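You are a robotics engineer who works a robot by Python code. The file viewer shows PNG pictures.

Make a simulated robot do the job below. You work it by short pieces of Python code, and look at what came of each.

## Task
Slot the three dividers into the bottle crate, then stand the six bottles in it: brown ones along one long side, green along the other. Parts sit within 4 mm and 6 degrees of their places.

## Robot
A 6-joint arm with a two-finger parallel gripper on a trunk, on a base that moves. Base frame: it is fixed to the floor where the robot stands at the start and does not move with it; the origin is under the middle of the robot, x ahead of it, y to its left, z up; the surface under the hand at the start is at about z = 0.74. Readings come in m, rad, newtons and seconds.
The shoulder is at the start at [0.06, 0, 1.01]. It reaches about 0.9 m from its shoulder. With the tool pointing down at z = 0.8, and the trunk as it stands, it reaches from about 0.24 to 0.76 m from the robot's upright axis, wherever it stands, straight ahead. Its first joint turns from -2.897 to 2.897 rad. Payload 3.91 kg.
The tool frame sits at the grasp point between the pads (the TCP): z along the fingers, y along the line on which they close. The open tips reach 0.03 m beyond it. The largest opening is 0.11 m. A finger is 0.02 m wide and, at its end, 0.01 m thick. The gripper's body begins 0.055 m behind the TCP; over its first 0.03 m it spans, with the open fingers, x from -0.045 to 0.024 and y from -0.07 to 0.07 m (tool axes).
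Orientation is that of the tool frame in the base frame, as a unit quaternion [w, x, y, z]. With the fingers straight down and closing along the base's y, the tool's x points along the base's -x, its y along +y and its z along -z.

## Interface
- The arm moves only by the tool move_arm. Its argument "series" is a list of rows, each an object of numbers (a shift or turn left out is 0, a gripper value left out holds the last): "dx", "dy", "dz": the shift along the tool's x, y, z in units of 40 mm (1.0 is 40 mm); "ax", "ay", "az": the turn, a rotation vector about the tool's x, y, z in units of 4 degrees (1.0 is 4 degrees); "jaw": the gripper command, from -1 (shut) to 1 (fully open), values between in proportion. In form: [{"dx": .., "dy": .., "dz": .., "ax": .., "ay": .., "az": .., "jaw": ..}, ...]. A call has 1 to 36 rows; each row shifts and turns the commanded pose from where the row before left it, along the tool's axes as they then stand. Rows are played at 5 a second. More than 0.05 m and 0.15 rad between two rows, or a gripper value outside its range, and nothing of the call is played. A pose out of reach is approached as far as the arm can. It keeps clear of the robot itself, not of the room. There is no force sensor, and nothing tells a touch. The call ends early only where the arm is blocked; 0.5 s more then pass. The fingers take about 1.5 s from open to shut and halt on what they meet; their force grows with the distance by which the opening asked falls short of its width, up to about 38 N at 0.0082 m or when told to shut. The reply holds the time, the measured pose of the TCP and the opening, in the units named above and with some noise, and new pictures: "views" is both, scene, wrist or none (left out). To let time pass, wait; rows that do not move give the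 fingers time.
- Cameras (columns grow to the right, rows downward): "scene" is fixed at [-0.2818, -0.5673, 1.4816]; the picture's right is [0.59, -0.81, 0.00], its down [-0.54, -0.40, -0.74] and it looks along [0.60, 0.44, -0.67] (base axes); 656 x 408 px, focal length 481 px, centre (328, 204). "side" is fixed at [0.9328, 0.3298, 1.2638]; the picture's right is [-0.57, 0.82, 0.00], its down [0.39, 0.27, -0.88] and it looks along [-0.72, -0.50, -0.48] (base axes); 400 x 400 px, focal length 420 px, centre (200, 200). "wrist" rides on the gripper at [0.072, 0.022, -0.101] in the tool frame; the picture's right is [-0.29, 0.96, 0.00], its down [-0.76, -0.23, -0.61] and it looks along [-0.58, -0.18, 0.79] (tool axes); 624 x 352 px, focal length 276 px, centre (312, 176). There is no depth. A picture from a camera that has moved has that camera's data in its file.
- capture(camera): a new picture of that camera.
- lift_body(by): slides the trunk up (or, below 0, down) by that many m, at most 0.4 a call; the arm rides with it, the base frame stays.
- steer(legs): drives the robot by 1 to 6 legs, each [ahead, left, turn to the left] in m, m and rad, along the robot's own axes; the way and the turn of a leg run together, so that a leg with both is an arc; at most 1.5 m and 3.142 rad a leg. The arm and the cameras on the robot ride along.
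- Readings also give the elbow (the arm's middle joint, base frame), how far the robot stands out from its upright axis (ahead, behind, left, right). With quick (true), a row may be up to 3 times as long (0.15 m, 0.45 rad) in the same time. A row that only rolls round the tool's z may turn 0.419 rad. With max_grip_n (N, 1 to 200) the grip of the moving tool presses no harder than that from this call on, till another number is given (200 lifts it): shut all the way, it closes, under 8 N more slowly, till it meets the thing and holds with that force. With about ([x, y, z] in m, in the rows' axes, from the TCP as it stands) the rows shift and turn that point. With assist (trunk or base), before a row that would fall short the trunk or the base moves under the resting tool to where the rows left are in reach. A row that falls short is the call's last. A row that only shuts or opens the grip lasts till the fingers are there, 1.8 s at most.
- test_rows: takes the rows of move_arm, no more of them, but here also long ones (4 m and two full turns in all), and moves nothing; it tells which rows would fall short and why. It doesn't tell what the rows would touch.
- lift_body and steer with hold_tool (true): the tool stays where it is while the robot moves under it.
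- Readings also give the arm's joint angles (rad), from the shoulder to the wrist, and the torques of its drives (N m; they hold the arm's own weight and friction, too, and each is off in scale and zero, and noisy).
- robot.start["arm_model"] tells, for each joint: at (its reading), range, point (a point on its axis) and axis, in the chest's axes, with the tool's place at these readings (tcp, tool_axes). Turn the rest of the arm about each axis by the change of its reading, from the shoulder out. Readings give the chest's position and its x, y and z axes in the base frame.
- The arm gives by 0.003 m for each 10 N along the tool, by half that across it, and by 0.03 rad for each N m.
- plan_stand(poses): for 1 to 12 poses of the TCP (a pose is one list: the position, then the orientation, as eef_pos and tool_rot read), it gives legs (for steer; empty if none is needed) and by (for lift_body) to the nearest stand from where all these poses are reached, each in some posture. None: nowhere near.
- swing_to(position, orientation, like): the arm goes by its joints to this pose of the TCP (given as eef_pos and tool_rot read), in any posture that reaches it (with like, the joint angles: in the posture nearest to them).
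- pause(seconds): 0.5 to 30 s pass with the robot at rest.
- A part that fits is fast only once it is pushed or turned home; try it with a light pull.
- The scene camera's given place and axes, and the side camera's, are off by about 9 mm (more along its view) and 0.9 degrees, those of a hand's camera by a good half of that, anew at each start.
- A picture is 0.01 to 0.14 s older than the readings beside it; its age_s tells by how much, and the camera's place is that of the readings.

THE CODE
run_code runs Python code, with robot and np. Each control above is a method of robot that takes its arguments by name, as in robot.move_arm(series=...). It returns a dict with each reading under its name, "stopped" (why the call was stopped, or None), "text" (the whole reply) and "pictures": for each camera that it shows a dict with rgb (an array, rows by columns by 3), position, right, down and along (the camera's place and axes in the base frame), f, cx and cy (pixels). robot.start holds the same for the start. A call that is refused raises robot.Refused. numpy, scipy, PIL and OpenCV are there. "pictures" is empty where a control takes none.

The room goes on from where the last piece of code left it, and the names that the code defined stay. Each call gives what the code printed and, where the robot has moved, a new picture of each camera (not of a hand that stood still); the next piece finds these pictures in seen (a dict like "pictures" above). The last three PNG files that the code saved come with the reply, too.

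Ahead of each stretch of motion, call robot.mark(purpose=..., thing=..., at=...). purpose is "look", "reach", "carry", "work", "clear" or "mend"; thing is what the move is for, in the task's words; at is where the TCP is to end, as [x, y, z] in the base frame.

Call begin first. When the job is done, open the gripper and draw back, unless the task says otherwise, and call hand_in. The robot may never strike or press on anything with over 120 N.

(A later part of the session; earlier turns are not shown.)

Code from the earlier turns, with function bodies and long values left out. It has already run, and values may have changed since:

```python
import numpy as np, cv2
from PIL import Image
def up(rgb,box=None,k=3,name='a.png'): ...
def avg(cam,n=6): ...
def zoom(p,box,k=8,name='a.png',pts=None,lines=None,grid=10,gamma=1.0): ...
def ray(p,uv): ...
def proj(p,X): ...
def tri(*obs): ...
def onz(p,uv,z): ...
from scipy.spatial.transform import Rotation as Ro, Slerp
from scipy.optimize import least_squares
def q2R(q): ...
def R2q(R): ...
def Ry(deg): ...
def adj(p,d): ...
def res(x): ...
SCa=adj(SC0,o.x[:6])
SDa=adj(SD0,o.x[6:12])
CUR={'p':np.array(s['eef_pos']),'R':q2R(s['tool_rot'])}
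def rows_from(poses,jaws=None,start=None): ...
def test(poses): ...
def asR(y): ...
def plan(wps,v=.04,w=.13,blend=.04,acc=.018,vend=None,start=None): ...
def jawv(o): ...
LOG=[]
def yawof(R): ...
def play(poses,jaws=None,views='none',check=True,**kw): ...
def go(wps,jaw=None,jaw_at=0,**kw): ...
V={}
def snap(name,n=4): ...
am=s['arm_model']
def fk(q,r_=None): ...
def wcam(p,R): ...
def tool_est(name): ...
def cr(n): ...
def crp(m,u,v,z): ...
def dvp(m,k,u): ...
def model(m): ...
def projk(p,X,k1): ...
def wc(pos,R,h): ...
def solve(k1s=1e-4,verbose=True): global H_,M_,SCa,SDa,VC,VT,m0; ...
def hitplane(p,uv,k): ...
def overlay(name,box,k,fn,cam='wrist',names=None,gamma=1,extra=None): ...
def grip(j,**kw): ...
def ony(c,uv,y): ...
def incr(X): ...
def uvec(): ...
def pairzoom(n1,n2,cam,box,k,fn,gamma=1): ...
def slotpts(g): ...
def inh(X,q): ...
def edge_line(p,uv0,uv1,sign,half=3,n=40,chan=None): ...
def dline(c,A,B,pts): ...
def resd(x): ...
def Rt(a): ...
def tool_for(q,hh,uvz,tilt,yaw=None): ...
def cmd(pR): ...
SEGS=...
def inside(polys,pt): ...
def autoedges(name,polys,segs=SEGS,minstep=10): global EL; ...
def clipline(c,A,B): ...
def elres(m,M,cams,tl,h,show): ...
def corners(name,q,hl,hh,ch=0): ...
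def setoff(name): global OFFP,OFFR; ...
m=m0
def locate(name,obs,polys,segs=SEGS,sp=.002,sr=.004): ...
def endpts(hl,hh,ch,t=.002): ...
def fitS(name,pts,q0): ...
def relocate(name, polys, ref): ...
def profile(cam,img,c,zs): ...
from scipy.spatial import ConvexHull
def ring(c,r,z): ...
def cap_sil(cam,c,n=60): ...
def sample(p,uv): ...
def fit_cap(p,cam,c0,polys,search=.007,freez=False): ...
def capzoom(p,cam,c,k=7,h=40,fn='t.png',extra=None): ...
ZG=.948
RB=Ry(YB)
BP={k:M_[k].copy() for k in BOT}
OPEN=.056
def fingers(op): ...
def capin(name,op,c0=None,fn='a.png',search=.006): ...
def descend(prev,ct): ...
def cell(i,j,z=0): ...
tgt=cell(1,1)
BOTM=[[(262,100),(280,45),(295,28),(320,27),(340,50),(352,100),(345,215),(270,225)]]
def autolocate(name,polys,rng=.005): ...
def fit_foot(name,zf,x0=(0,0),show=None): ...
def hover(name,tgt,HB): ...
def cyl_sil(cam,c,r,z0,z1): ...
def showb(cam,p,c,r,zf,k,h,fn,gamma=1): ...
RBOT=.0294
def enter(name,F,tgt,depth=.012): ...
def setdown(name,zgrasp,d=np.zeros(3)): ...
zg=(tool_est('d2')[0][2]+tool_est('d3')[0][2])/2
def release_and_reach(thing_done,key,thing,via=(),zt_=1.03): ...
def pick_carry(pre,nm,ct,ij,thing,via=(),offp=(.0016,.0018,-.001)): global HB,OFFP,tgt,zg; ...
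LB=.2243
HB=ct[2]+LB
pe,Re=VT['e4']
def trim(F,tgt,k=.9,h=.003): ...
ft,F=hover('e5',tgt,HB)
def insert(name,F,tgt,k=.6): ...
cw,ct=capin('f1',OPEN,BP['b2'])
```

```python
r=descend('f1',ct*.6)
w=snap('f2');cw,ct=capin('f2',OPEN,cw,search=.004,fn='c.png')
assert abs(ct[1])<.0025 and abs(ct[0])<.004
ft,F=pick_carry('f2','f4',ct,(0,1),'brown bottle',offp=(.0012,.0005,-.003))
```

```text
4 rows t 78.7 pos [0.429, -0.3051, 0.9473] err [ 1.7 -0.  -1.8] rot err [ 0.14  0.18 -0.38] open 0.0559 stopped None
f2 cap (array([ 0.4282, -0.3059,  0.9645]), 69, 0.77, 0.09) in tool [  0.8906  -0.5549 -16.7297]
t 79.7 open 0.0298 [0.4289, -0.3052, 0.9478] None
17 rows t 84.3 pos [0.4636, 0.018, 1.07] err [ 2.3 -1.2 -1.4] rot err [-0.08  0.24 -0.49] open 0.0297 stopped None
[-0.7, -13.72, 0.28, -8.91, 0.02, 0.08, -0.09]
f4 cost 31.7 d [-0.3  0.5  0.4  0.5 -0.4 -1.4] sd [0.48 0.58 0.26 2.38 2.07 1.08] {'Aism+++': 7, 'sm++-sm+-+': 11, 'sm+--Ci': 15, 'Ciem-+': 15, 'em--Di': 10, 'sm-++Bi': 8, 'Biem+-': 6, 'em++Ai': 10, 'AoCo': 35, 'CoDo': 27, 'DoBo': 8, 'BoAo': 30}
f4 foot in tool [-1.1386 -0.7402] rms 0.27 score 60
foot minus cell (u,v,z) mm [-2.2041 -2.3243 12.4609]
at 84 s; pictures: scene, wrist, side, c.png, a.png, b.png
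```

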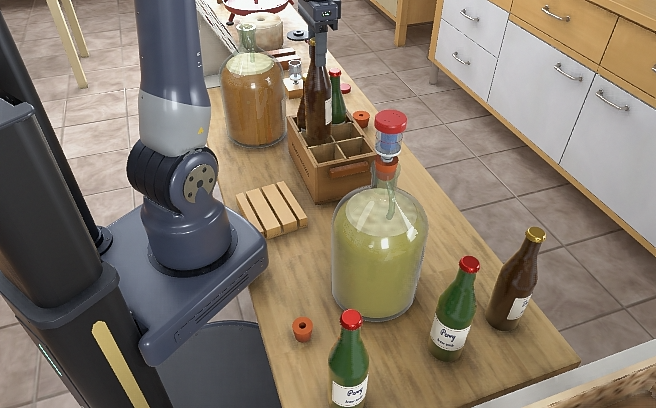

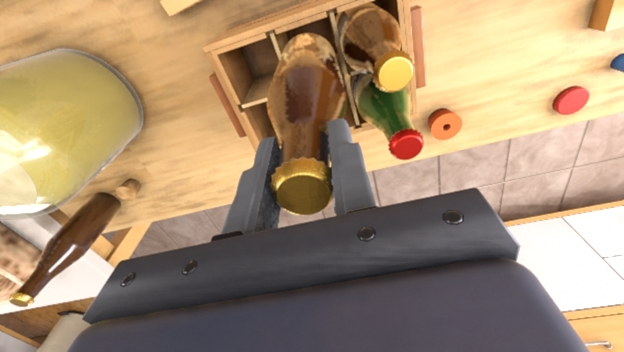

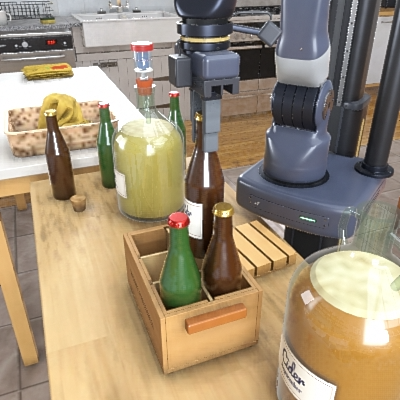

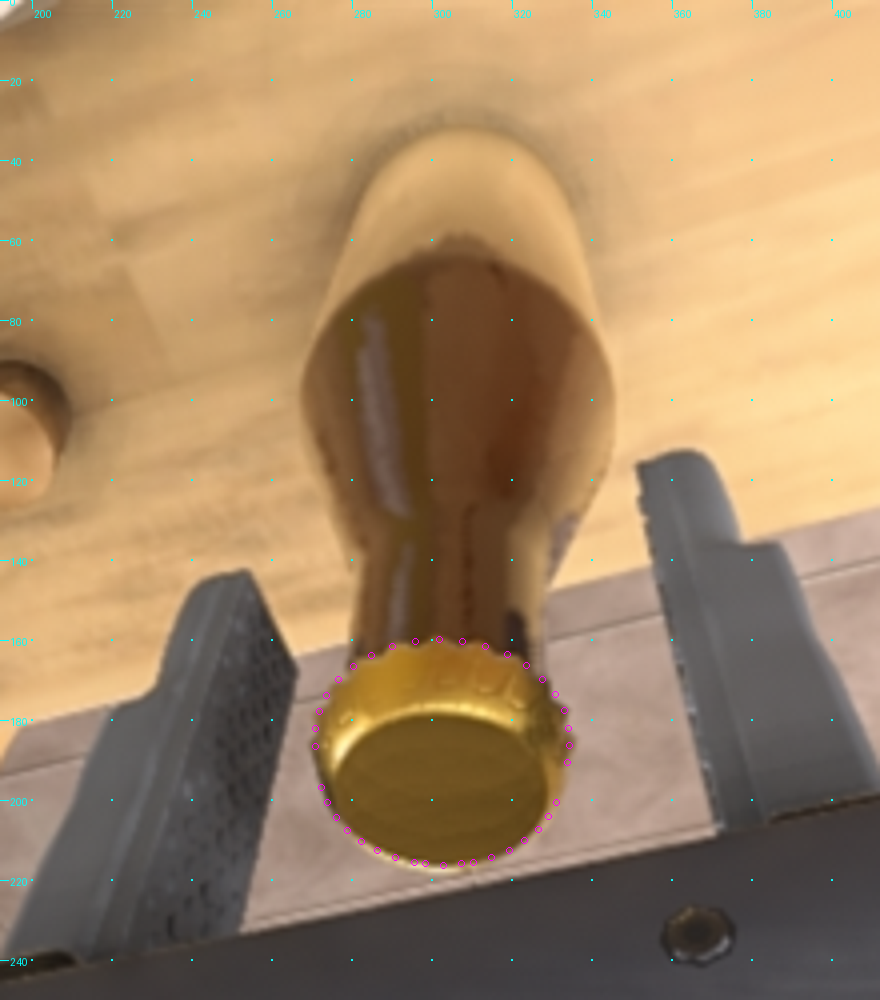

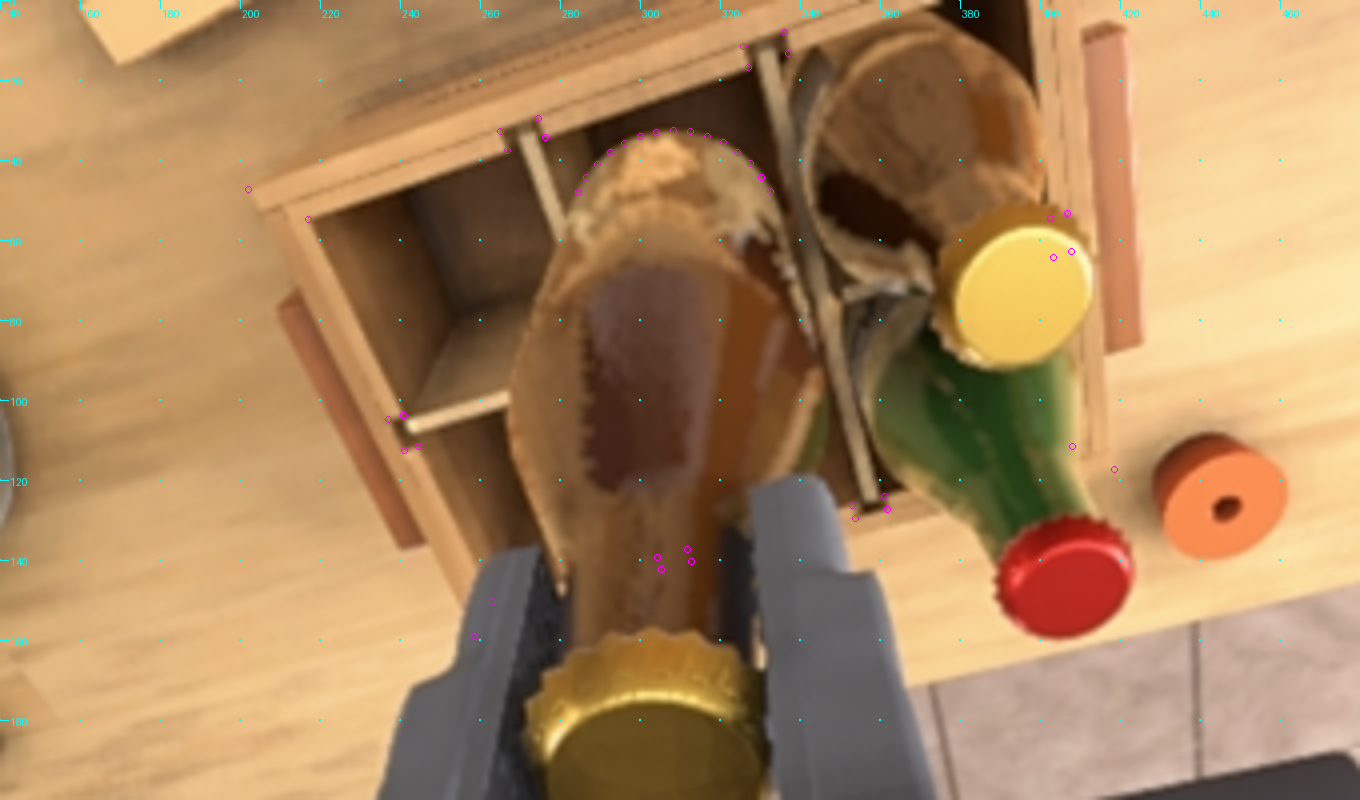

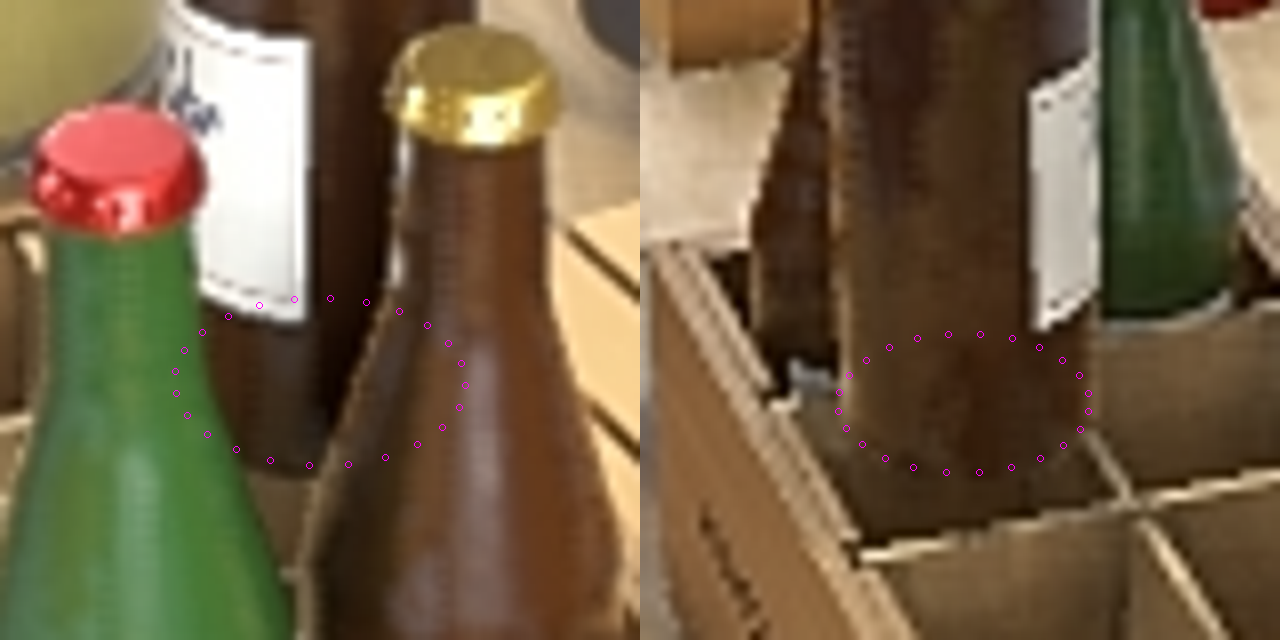

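```python
PLACED=[(1,1),(1,-1)]
def botmasks(cam):
    out=[]
    for ij in PLACED:
        c=cell(*ij)
        for (r1,z1),(r2,z2) in(((.033,.851),(.033,.88)),((.033,.88),(.017,.93)),((.018,.93),(.018,.976))):
            X=np.concatenate([ring(c,r1,z1),ring(c,r2,z2)]);X=X[(X-cam['position'])@cam['along']>.01]
            if len(X)>3: uv=proj(cam,X);out.append([tuple(p) for p in uv[ConvexHull(uv).vertices]])
    return out
def hover(name,tgt,HB):
    autolocate(name,fingers(.029)+BOTM+botmasks(wc(*tool_est(name),H_)));ft,arc=fit_foot(name,HB,(-.001,0));pe,Re=VT[name];F=pe+Re@ft
    print('foot minus cell (u,v,z) mm',(incr(F)-incr(tgt))*1000)
    c=VC[name];pts=[proj(c,M_[k]) for k in M_ if k[0] in 'ABCDes' and k[-1] not in'fb']
    zoom(V[name]['wrist'],(160,0,480,160),4.2,'a.png',pts=pts+list(arc[::3]),grid=20)
    ims=[]
    for cam,nm,h,k in((SDa,'side',40,6),(SCa,'scene',30,8)):
        u,v=proj(cam,F).astype(int);zoom(V[name][nm],(u-h,v-h-8,u+h,v+h-8),k,'b.png',pts=proj(cam,ring(F,RBOT,F[2]+.002))[::3],grid=0,gamma=.75);ims.append(Image.open('b.png').copy())
    im=Image.new('RGB',(960,480));im.paste(ims[0],(0,0));im.paste(ims[1],(480,0));im.save('b.png')
    return ft,F
ft,F=hover('f4',tgt,HB)
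assert np.linalg.norm((F-tgt)[:2])<.006
r=trim(F,tgt,h=.004);snap('f5');ft,F=hover('f5',tgt,HB)
```

```text
f4 cost 7.6 d [-0.4  0.8  0.8 -0.1 -0.7  0.1] sd [0.57 0.59 0.34 2.36 2.48 1.34] {'sm++-sm+-+': 11, 'sm+--Ci': 15, 'Ciem-+': 15, 'em--Di': 10, 'AoCo': 35, 'CoDo': 27, 'BoAo': 19}
f4 foot in tool [-1.1386 -0.7402] rms 0.27 score 60
foot minus cell (u,v,z) mm [-2.0615 -2.2063 12.8225]
1 rows t 85.0 pos [0.4616, 0.0205, 1.0615] err [ 0.9 -1.3 -1.1] rot err [-0.08  0.24 -0.49] open 0.0297 stopped None
f5 cost 6.6 d [-0.5  1.8  0.3  0.  -1.  -0.4] sd [0.58 0.57 0.32 2.37 2.62 1.36] {'sm++-sm+-+': 5, 'sm+--Ci': 15, 'Ciem-+': 15, 'em--Di': 9, 'AoCo': 39, 'CoDo': 26, 'BoAo': 17}
f5 foot in tool [-1.1547 -0.6842] rms 0.24 score 60
foot minus cell (u,v,z) mm [0.5308 0.9376 3.3487]
at 85 s; pictures: scene, wrist, side, a.png, b.png
```

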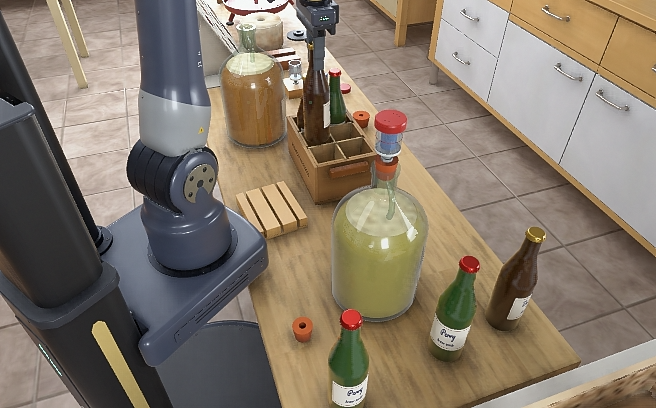

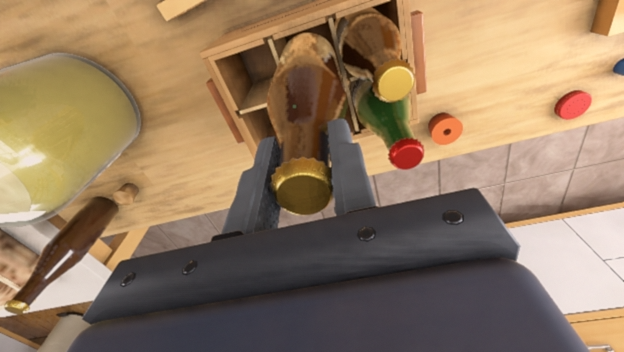

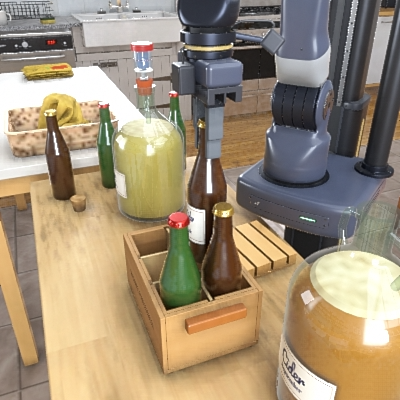

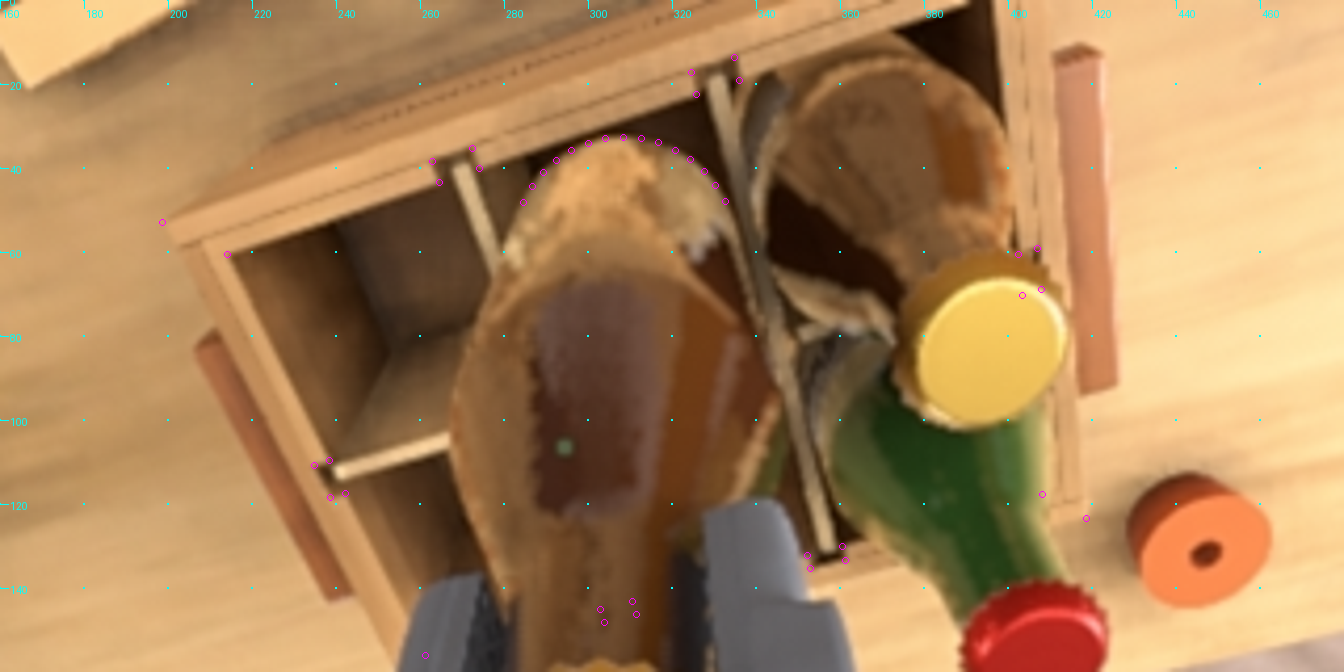

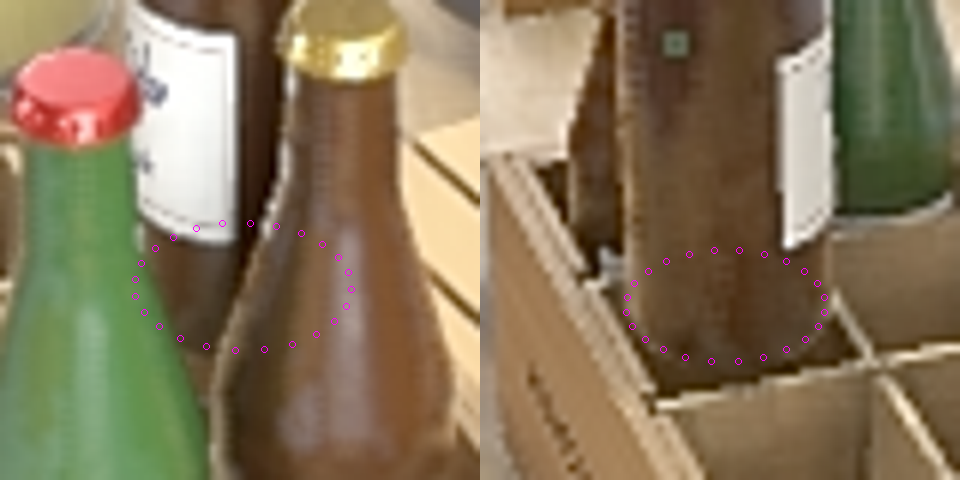

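```python
r=insert('f5',F,tgt);w=snap('f6');PLACED.append((0,1))
def fkall(q):
    T=np.eye(4);pts=[]
    for i in range(7):
        pt=np.array(am['point'][i]);pts.append(T[:3,:3]@pt+T[:3,3]);a=np.array(am['axis'][i])
        if np.linalg.norm(a)<.5: continue
        a=a/np.linalg.norm(a);Rr=Ro.from_rotvec(a*(q[i]-am['at'][i])).as_matrix();M=np.eye(4);M[:3,:3]=Rr;M[:3,3]=pt-Rr@pt;T=T@M
    return np.array(pts)+[0,0,1.01]
def ik(p,R,q0):
    def f(x):
        pp,RR=fk(x);return np.r_[pp+[0,0,1.01]-p,.2*Ro.from_matrix(RR@R.T).as_rotvec(),x[2]]
    return least_squares(f,q0).x
AIR=np.array([.2437,-.2886])
def obst(X):
    """distance from points to the demijohn with its airlock"""
    X=np.atleast_2d(X);rr=np.linalg.norm(X[:,:2]-AIR,axis=1);d=[]
    for R_,zt_ in((.086,.95),(.07,.985),(.045,1.005),(.026,1.128)): d.append(np.hypot(np.maximum(rr-R_,0),np.maximum(X[:,2]-zt_,0)))
    return np.min(d,0).min()
def clearance(ps,held=False):
    q=np.array(LOG[-1]['joint angles']);out=[]
    for p,R in ps:
        q=ik(p,R,q);J=fkall(q);seg=lambda a,b:np.linspace(a,b,30)
        body=np.array([[x,y,z] for x in np.linspace(-.06,.028,5) for y in np.linspace(-.08,.08,9) for z in(-.055,-.09,-.13)])@R.T+p
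        out.append([obst(seg(J[1],J[3]))-.06,obst(seg(J[3],J[5]))-.055,obst(seg(J[5],p-R[:,2]*.1))-.045,obst(body),obst(p+R@[.085,.03,-.115])-.032,obst(seg(p,p+R[:,2]*.207))-.03 if held else 1])
    return np.min(out,0).round(3)
def route(pts,z): return [([a,b,z],RB) for a,b in pts]
b3,g1_,g2_=BP['b3'],BP['g1'],BP['g2'];st=(np.array([.462,.02,1.04]),RB)
print('upper, fore, wrist, body, camera, bottle')
print('to b3',clearance(plan(route([(.45,-.36),b3[:2]],1.035)+[([*b3[:2],.948],RB)],start=st)))
print('b3 back',clearance(plan(route([b3[:2],(.42,-.33),cell(-1,1)[:2]],1.09),start=(np.r_[b3[:2],.948],RB)),True))
print('to g1',clearance(plan(route([(.45,-.33),(.36,-.5),g1_[:2]],1.035)+[([*g1_[:2],.948],RB)],start=st)))
print('g1 back',clearance(plan(route([g1_[:2],(.39,-.44),cell(0,-1)[:2]],1.09),start=(np.r_[g1_[:2],.948],RB)),True))
print('to g2',clearance(plan(route([(.45,-.33),(.35,-.51),(.14,-.51),g2_[:2]],1.035)+[([*g2_[:2],.948],RB)],start=st)))
print('to g2 high',clearance(plan([([.4,-.15,1.19],RB),([.2,-.33,1.19],RB),([*g2_[:2],1.1],RB),([*g2_[:2],.948],RB)],start=st)))
print('g2 back',clearance(plan(route([g2_[:2],(.19,-.48),(.39,-.44),cell(-1,-1)[:2]],1.09),start=(np.r_[g2_[:2],.948],RB)),True))
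```

```text
3 rows t 85.9 pos [0.4632, 0.0217, 1.0471] err [2.3 0.5 0.9] rot err [-0.08  0.24 -0.49] open 0.0297 stopped None
lag 0.0019487453758724183 [ 1.22  0.06  0.12  0.37  0.05 -0.14 -0.06]
7 rows t 87.5 pos [0.4646, 0.0198, 0.9606] err [ 3.7 -1.4  4. ] rot err [-0.08  0.24 -0.49] open 0.0297 stopped None
[-0.12  4.41 -0.14  4.44  0.29 -0.38  0.06] above grasp 0.012831663271713034
upper, fore, wrist, body, camera, bottle
to b3 [0.077 0.042 0.136 0.107 0.064 1.   ]
b3 back [0.081 0.048 0.118 0.086 0.073 0.061]
to g1 [0.106 0.055 0.077 0.027 0.063 1.   ]
g1 back [0.14  0.062 0.084 0.037 0.068 0.051]
to g2 [0.1   0.084 0.129 0.065 0.063 1.   ]
to g2 high [0.203 0.144 0.114 0.065 0.156 1.   ]
g2 back [0.14  0.122 0.118 0.071 0.072 0.061]
at 88 s; pictures: scene, wrist, side
```

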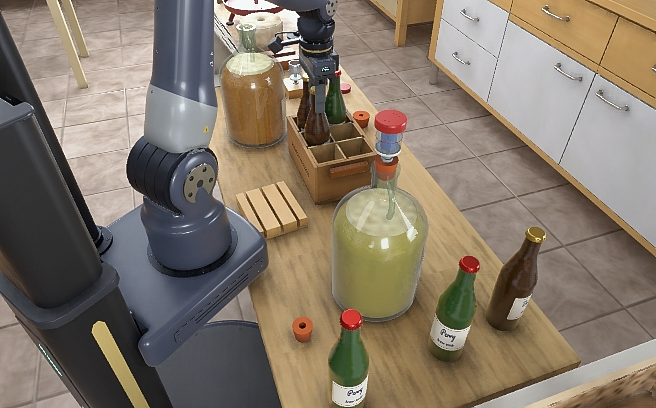

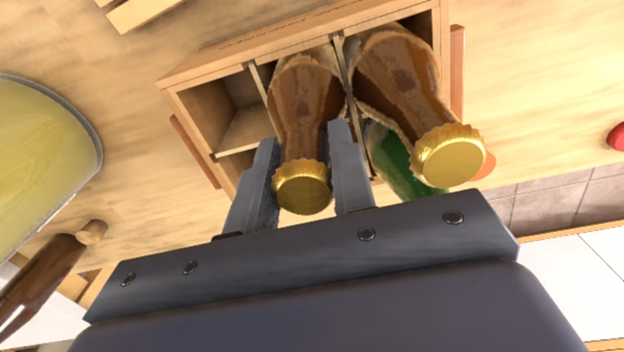

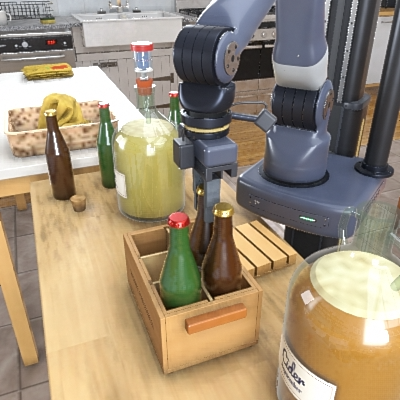

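```python
def release_and_reach(thing_done,key,thing,via=(),zt_=1.035,R=None):
    p0=CUR['p'].copy();Rn=CUR['R'].copy()
    b=BP[key];tg=cmd((np.array([b[0],b[1],1.012]),RB if R is None else R))
    way=[(np.array([p0[0],p0[1],zt_+.012]),Rn)]+[(np.array(v[:3]),tg[1] if len(v)<4 else Ry(v[3])) for v in via]+[(np.array([tg[0][0],tg[0][1],zt_]),tg[1]),tg+(.02,)]
    ps=plan(way,blend=.035,v=.045);assert len(ps)<=36
    t=robot.test_rows(series=rows_from(ps))['text'];assert 'every' in t,t
    cl=clearance(ps+[(tg[0]-[0,0,.064],tg[1])]);print(cl);assert cl.min()>.03
    robot.mark(purpose='clear',thing=thing_done,at=[p0[0],p0[1],zt_])
    grip(jawv(.044))
    robot.mark(purpose='reach',thing=thing,at=[b[0],b[1],ZG])
    j=[None]*len(ps);j[7]=jawv(OPEN)
    return play(ps,j)
OFFP=np.array([.0015,-.001,-.001]);OFFR=np.radians([0,.2,-.3])
r=release_and_reach('brown bottle','b3','brown bottle',via=[(.45,-.36,1.04)])
w=snap('g1');cw,ct=capin('g1',OPEN,BP['b3'])
def capsside(name):
    ims=[]
    for cam,nm,box,k in((SDa,'side',(140,165,250,235),6),(SCa,'scene',(295,60,385,130),6)):
        pts=[]
        for ij in PLACED: pts+=list(proj(cam,cap_sil(cam,cell(*ij,.9745-m['H'])))[::4])
        zoom(V[name][nm],box,k,'b.png',pts=pts,grid=0);ims.append(Image.open('b.png').copy())
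    im=Image.new('RGB',(1200,420));im.paste(ims[0],(0,0));im.paste(ims[1],(660,0));im.save('b.png')
capsside('g1')
```

```text
[0.079 0.043 0.135 0.105 0.063 1.   ]
t 88.1 open 0.0436 [0.4632, 0.0202, 0.954] None
18 rows t 92.7 pos [0.3296, -0.5141, 1.0124] err [ 2.9 -0.1 -0.6] rot err [ 0.15 -0.09 -0.17] open 0.0556 stopped None
g1 cap (array([ 0.3278, -0.5137,  0.9645]), 71, 0.91, 0.55) in tool [ 2.0645 -0.424  47.9393]
at 93 s; pictures: scene, wrist, side, a.png, b.png
```

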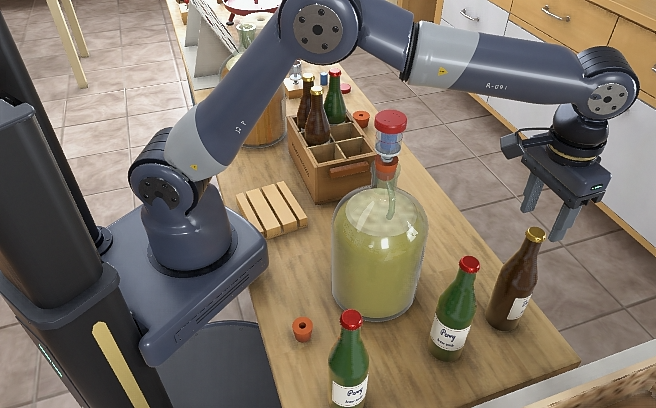

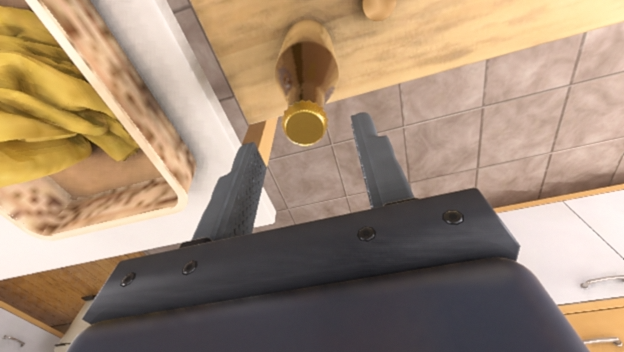

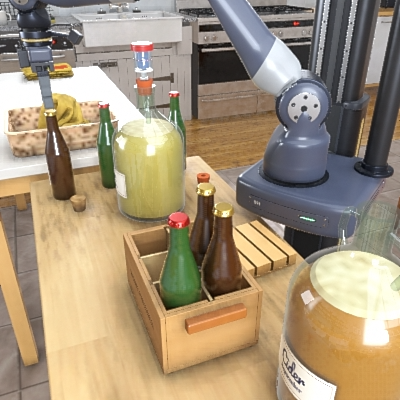

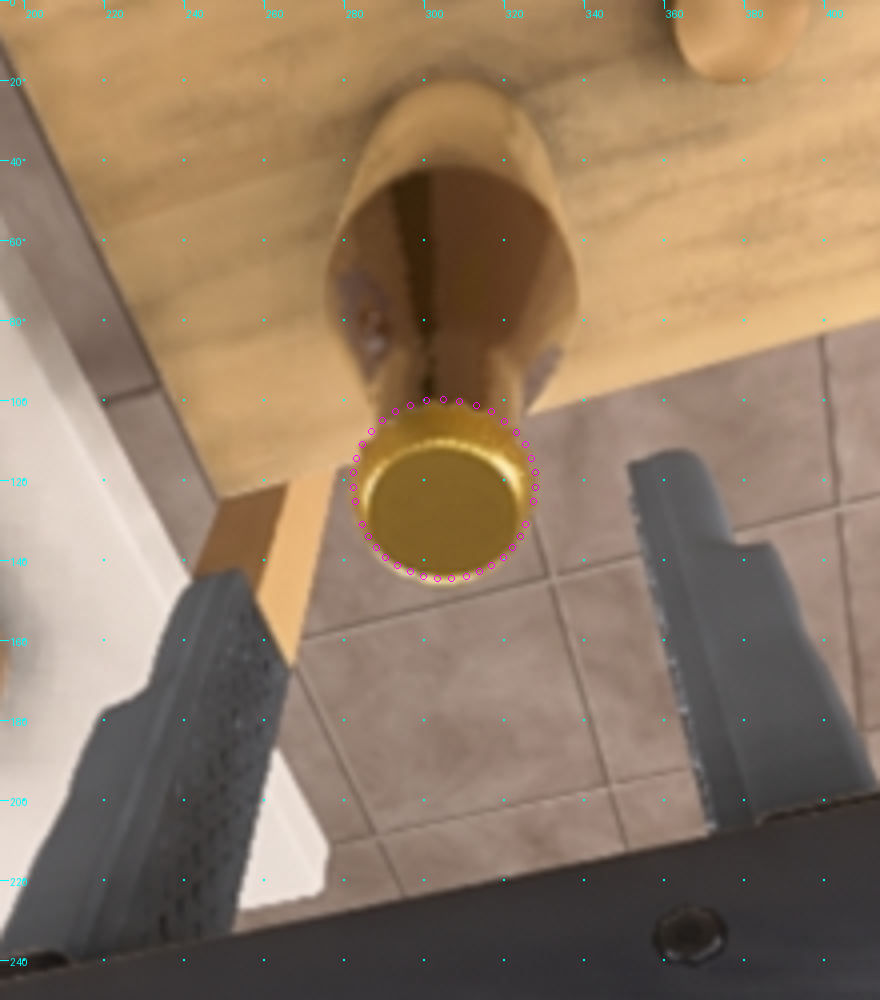

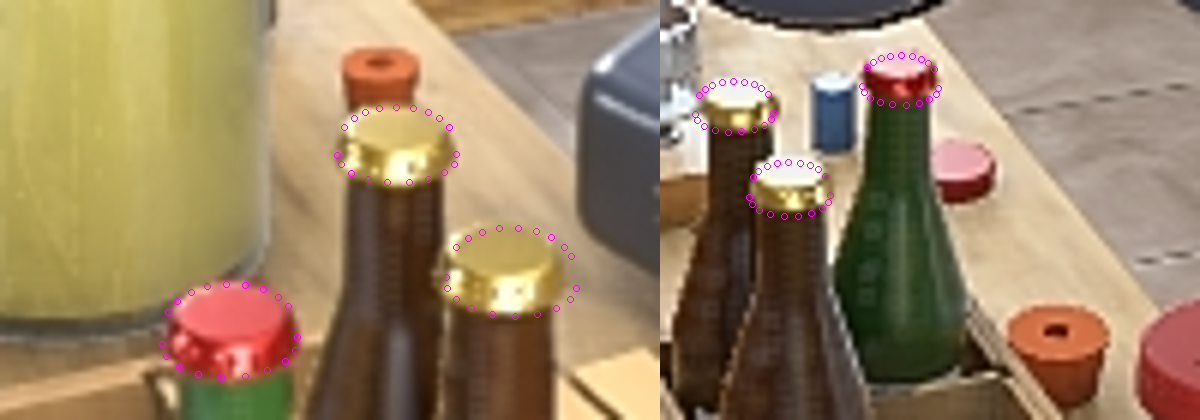

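```python
r=descend('g1',ct*.7)
w=snap('g2');cw,ct=capin('g2',OPEN,cw,search=.004,fn='c.png')
assert abs(ct[1])<.0025 and abs(ct[0])<.004
ft,F=pick_carry('g2','g4',ct,(-1,1),'brown bottle',via=[(.42,-.34)],offp=(.0023,-.0015,0))
```

```text
4 rows t 94.0 pos [0.3242, -0.5131, 0.9487] err [-1.1  0.4 -0.6] rot err [ 0.15 -0.09 -0.17] open 0.0556 stopped None
g2 cap (array([ 0.3278, -0.5144,  0.9645]), 57, 0.84, 0.12) in tool [ -3.1443   1.1525 -15.5953]
t 94.7 open 0.0294 [0.3242, -0.513, 0.9481] None
22 rows t 100.2 pos [0.421, -0.0332, 1.069] err [ 1.6 -0.  -0.5] rot err [ 0.19  0.02 -0.17] open 0.0294 stopped None
[0.54, -12.45, 0.14, -8.24, 0.05, 0.07, -0.15]
g4 cost 4.8 d [-0.6  0.  -0.4  0.2 -0.  -0.1] sd [0.52 0.65 0.57 2.36 2.34 1.59] {'sm++-sm+-+': 5, 'sm+--Ci': 4, 'sm--+sm-+-': 12, 'AoCo': 24, 'DoBo': 18}
g4 foot in tool [-3.7183  0.3021] rms 0.51 score 60
foot minus cell (u,v,z) mm [1.6679 1.2255 9.9292]
at 100 s; pictures: scene, wrist, side, c.png, a.png, b.png
```

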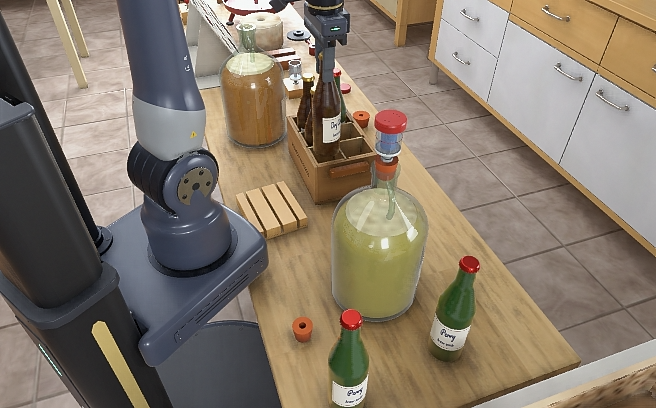

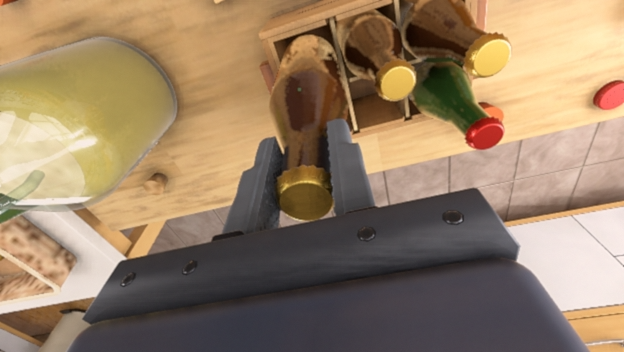

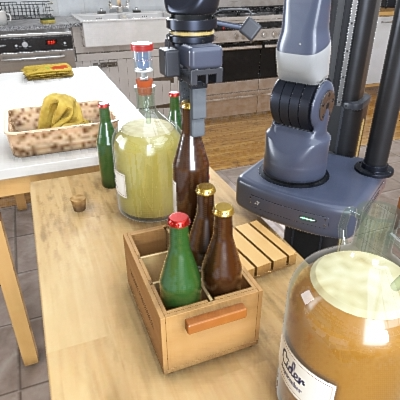

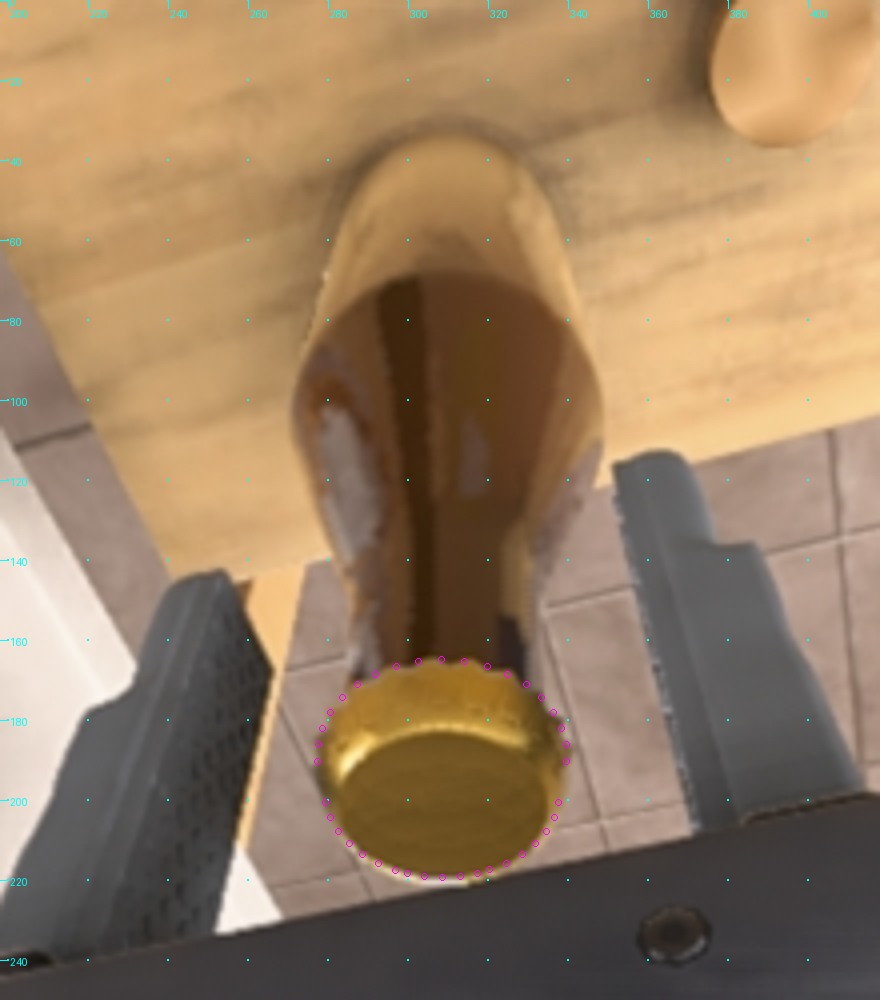

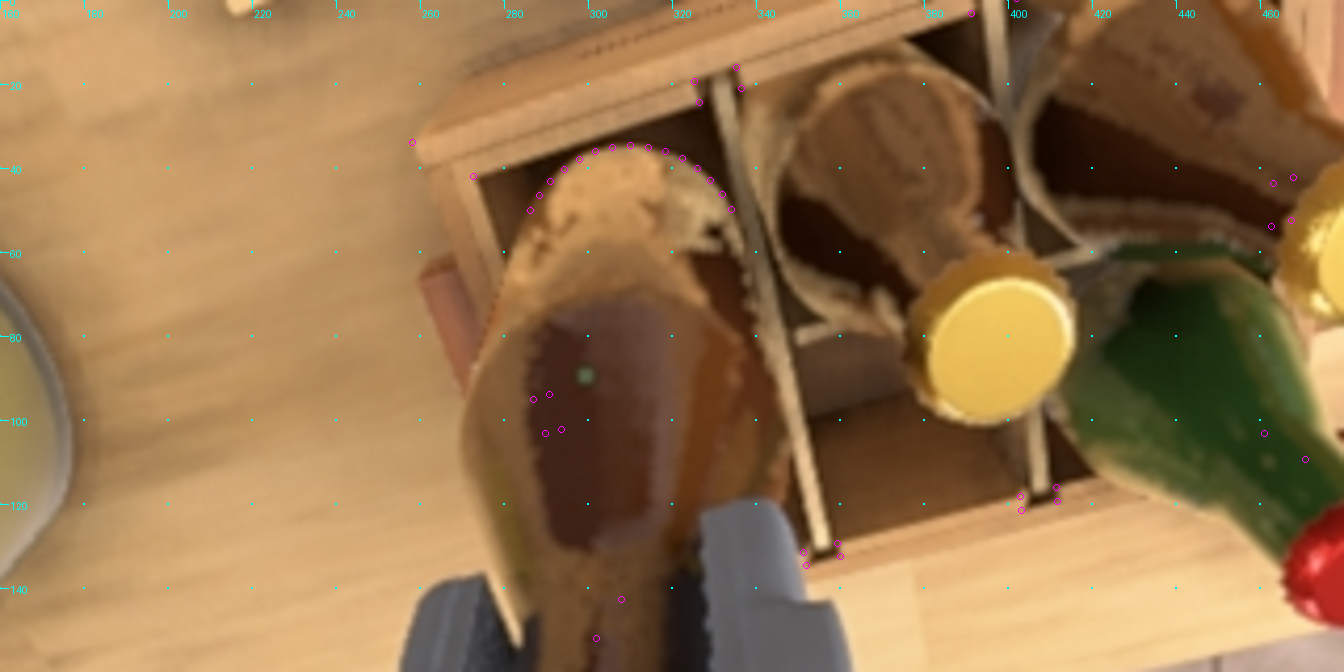

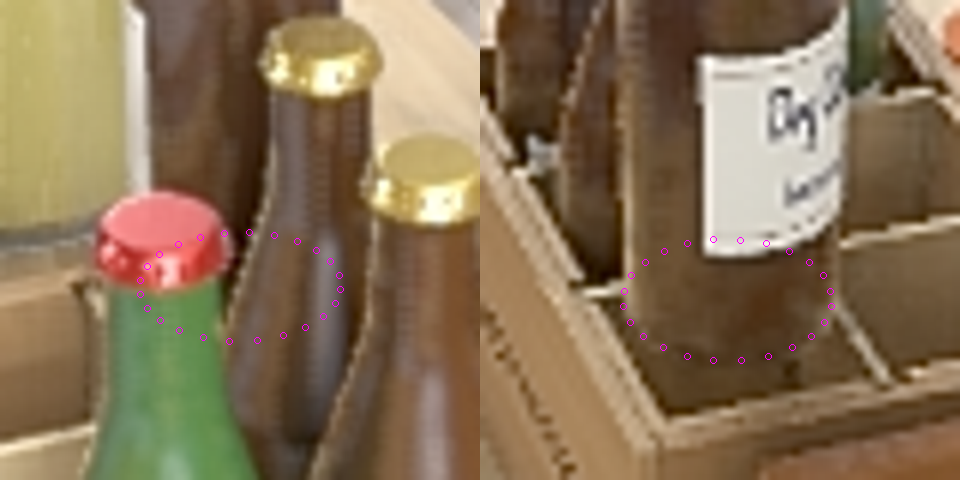

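```python
for a,an in((1,'+'),(-1,'-')):
    for g,gn in((1,'+'),(-1,'-')):
        M_['x'+an+gn+'0']=crp(m,a*m['c']+g*.002,.062,m['H']-.0018);M_['x'+an+gn+'1']=crp(m,a*m['c']+g*.002,-.062,m['H']-.0018)
        SEGS.append(('x'+an+gn+'0','x'+an+gn+'1'))
BOTM[:]=[[(267,100),(272,76),(284,46),(295,34),(308,30),(322,34),(335,48),(343,76),(350,100),(345,215),(272,225)]]
ft,F=hover('g4',tgt,HB)
```

```text
g4 cost 19.4 d [-0.8 -0.3 -0.8 -0.1  0.7 -3.6] sd [0.49 0.54 0.44 2.31 2.26 1.46] {'sm++-sm+-+': 6, 'sm+--Ci': 9, 'Ciem-+': 4, 'sm--+sm-+-': 12, 'AoCo': 23, 'DoBo': 18, 'x++0x++1': 4, 'x+-0x+-1': 5, 'x-+0x-+1': 11, 'x--0x--1': 5}
g4 foot in tool [-3.7183  0.3021] rms 0.51 score 60
foot minus cell (u,v,z) mm [1.1182 1.279  9.5963]
at 100 s; pictures: a.png, b.png
```

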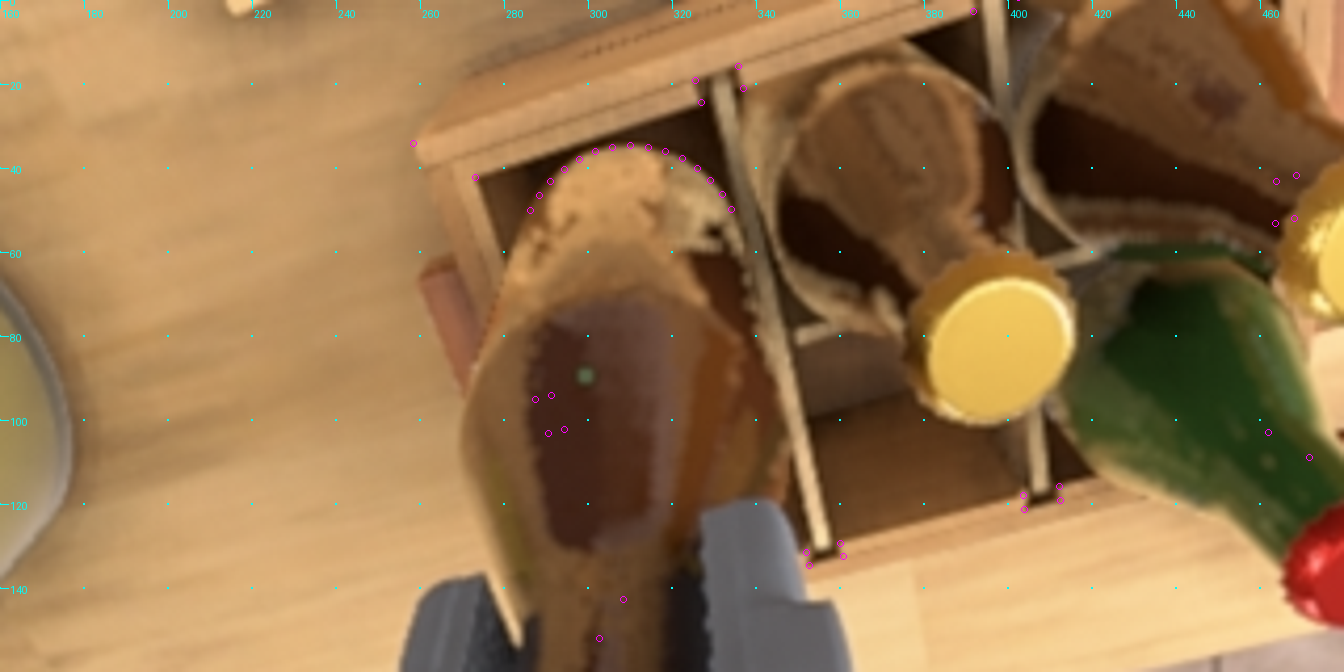

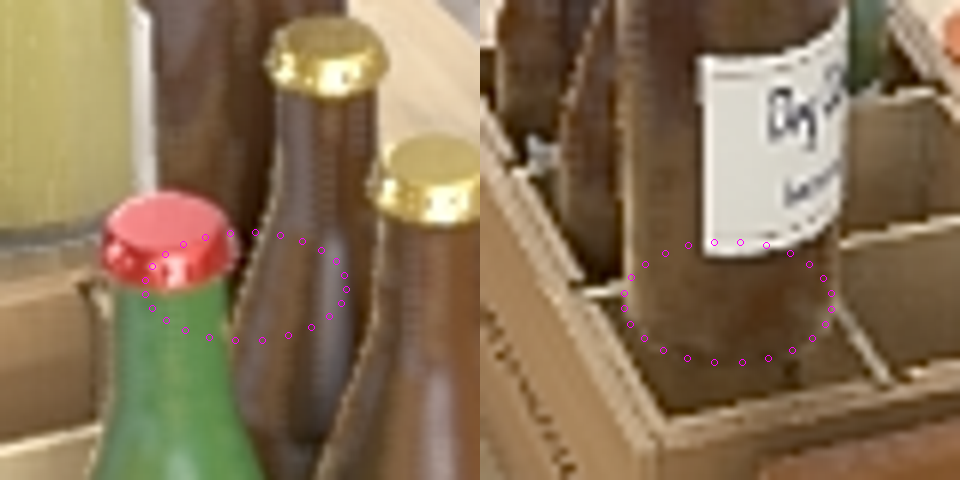

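```python
r=insert('g4',F,tgt,k=.5);w=snap('g6');PLACED.append((-1,1))
st=(np.array([.423,-.035,1.045]),RB)
for via in ([(.46,-.36),(.33,-.535)],[(.45,-.37),(.32,-.54),(.21,-.50)],[(.44,-.40),(.29,-.53)]):
    print(via,clearance(plan(route(via+[g1_[:2]],1.04)+[([*g1_[:2],.948],RB)],start=st,blend=.035,v=.045)))
for via in ([(.30,-.50),(.44,-.40)],[(.40,-.47)]):
    print(via,clearance(plan(route([g1_[:2]]+via+[cell(0,-1)[:2]],1.09),start=(np.r_[g1_[:2],.948],RB),blend=.035),True))
```

```text
3 rows t 101.2 pos [0.4204, -0.0347, 1.0472] err [ 0.8 -0.7  0.3] rot err [ 0.19  0.02 -0.17] open 0.0294 stopped None
lag 0.0007963100738084261 [-0.29  0.71 -0.08 -0.66 -0.02  0.14 -0.01]
7 rows t 103.0 pos [0.4209, -0.0327, 0.9609] err [1.3 1.3 3.6] rot err [ 0.08  0.06 -0.06] open 0.0294 stopped None
[-0.3   1.8  -0.01  3.3   0.08  0.01 -0.03] above grasp 0.012011004685414828
[(0.46, -0.36), (0.33, -0.535)] [0.088 0.055 0.077 0.027 0.068 1.   ]
[(0.45, -0.37), (0.32, -0.54), (0.21, -0.5)] [0.091 0.055 0.077 0.027 0.068 1.   ]
[(0.44, -0.4), (0.29, -0.53)] [0.11  0.055 0.077 0.027 0.068 1.   ]
[(0.3, -0.5), (0.44, -0.4)] [0.13  0.062 0.084 0.038 0.074 0.058]
[(0.4, -0.47)] [0.114 0.063 0.085 0.038 0.074 0.057]
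at 103 s; pictures: scene, wrist, side
```

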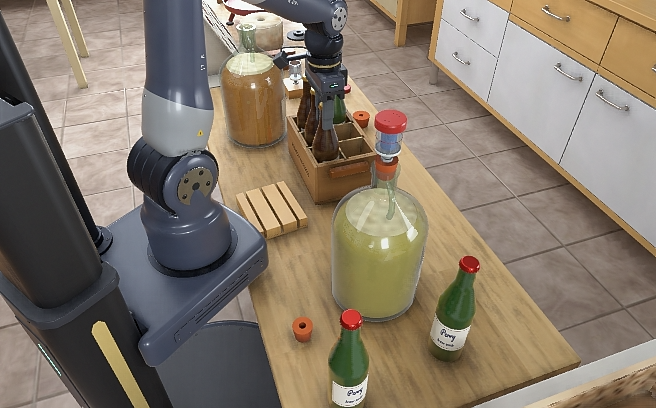

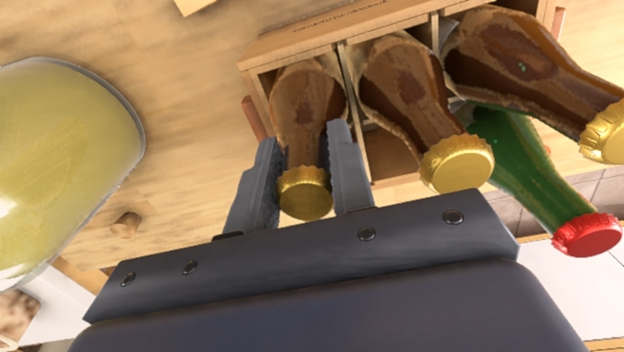

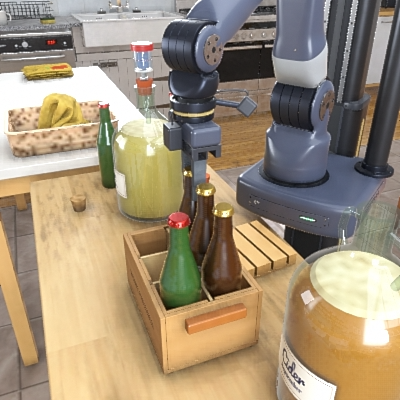

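```python
def release_and_reach(thing_done,key,thing,via=(),zt_=1.035,R=None):
    p0=CUR['p'].copy();Rn=CUR['R'].copy()
    b=BP[key];tg=cmd((np.array([b[0],b[1],1.012]),RB if R is None else R))
    way=[(np.array([p0[0],p0[1],zt_+.012]),Rn)]+[(np.array(v[:3]),tg[1] if len(v)<4 else Ry(v[3])) for v in via]+[(np.array([tg[0][0],tg[0][1],zt_]),tg[1]),tg+(.02,)]
    ps=plan(way,blend=.04,v=.045);assert len(ps)<=36
    t=robot.test_rows(series=rows_from(ps))['text'];assert 'every' in t,t
    cl=clearance(ps);print(cl);assert cl.min()>.04
    robot.mark(purpose='clear',thing=thing_done,at=[p0[0],p0[1],zt_])
    grip(jawv(.044))
    robot.mark(purpose='reach',thing=thing,at=[b[0],b[1],ZG])
    j=[None]*len(ps);j[7]=jawv(OPEN)
    return play(ps,j)
OFFP=np.array([0,0,-.001]);OFFR=np.radians([.1,0,-.15])
r=release_and_reach('brown bottle','g1','green bottle',via=[(.445,-.38,1.045),(.31,-.515,1.045)])
w=snap('h1');cw,ct=capin('h1',OPEN,BP['g1']);capsside('h1')
```

```text
[0.116 0.091 0.103 0.063 0.066 1.   ]
t 103.6 open 0.0443 [0.4198, -0.0323, 0.9563] None
19 rows t 108.3 pos [0.2128, -0.4595, 1.0109] err [ 2.2 -0.1 -2.1] rot err [ 0.17  0.22 -0.38] open 0.0562 stopped None
h1 cap (array([ 0.2101, -0.4595,  0.9645]), 74, 0.68, 0.4) in tool [ 2.2174 -1.1062 46.8225]
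at 108 s; pictures: scene, wrist, side, a.png, b.png
```

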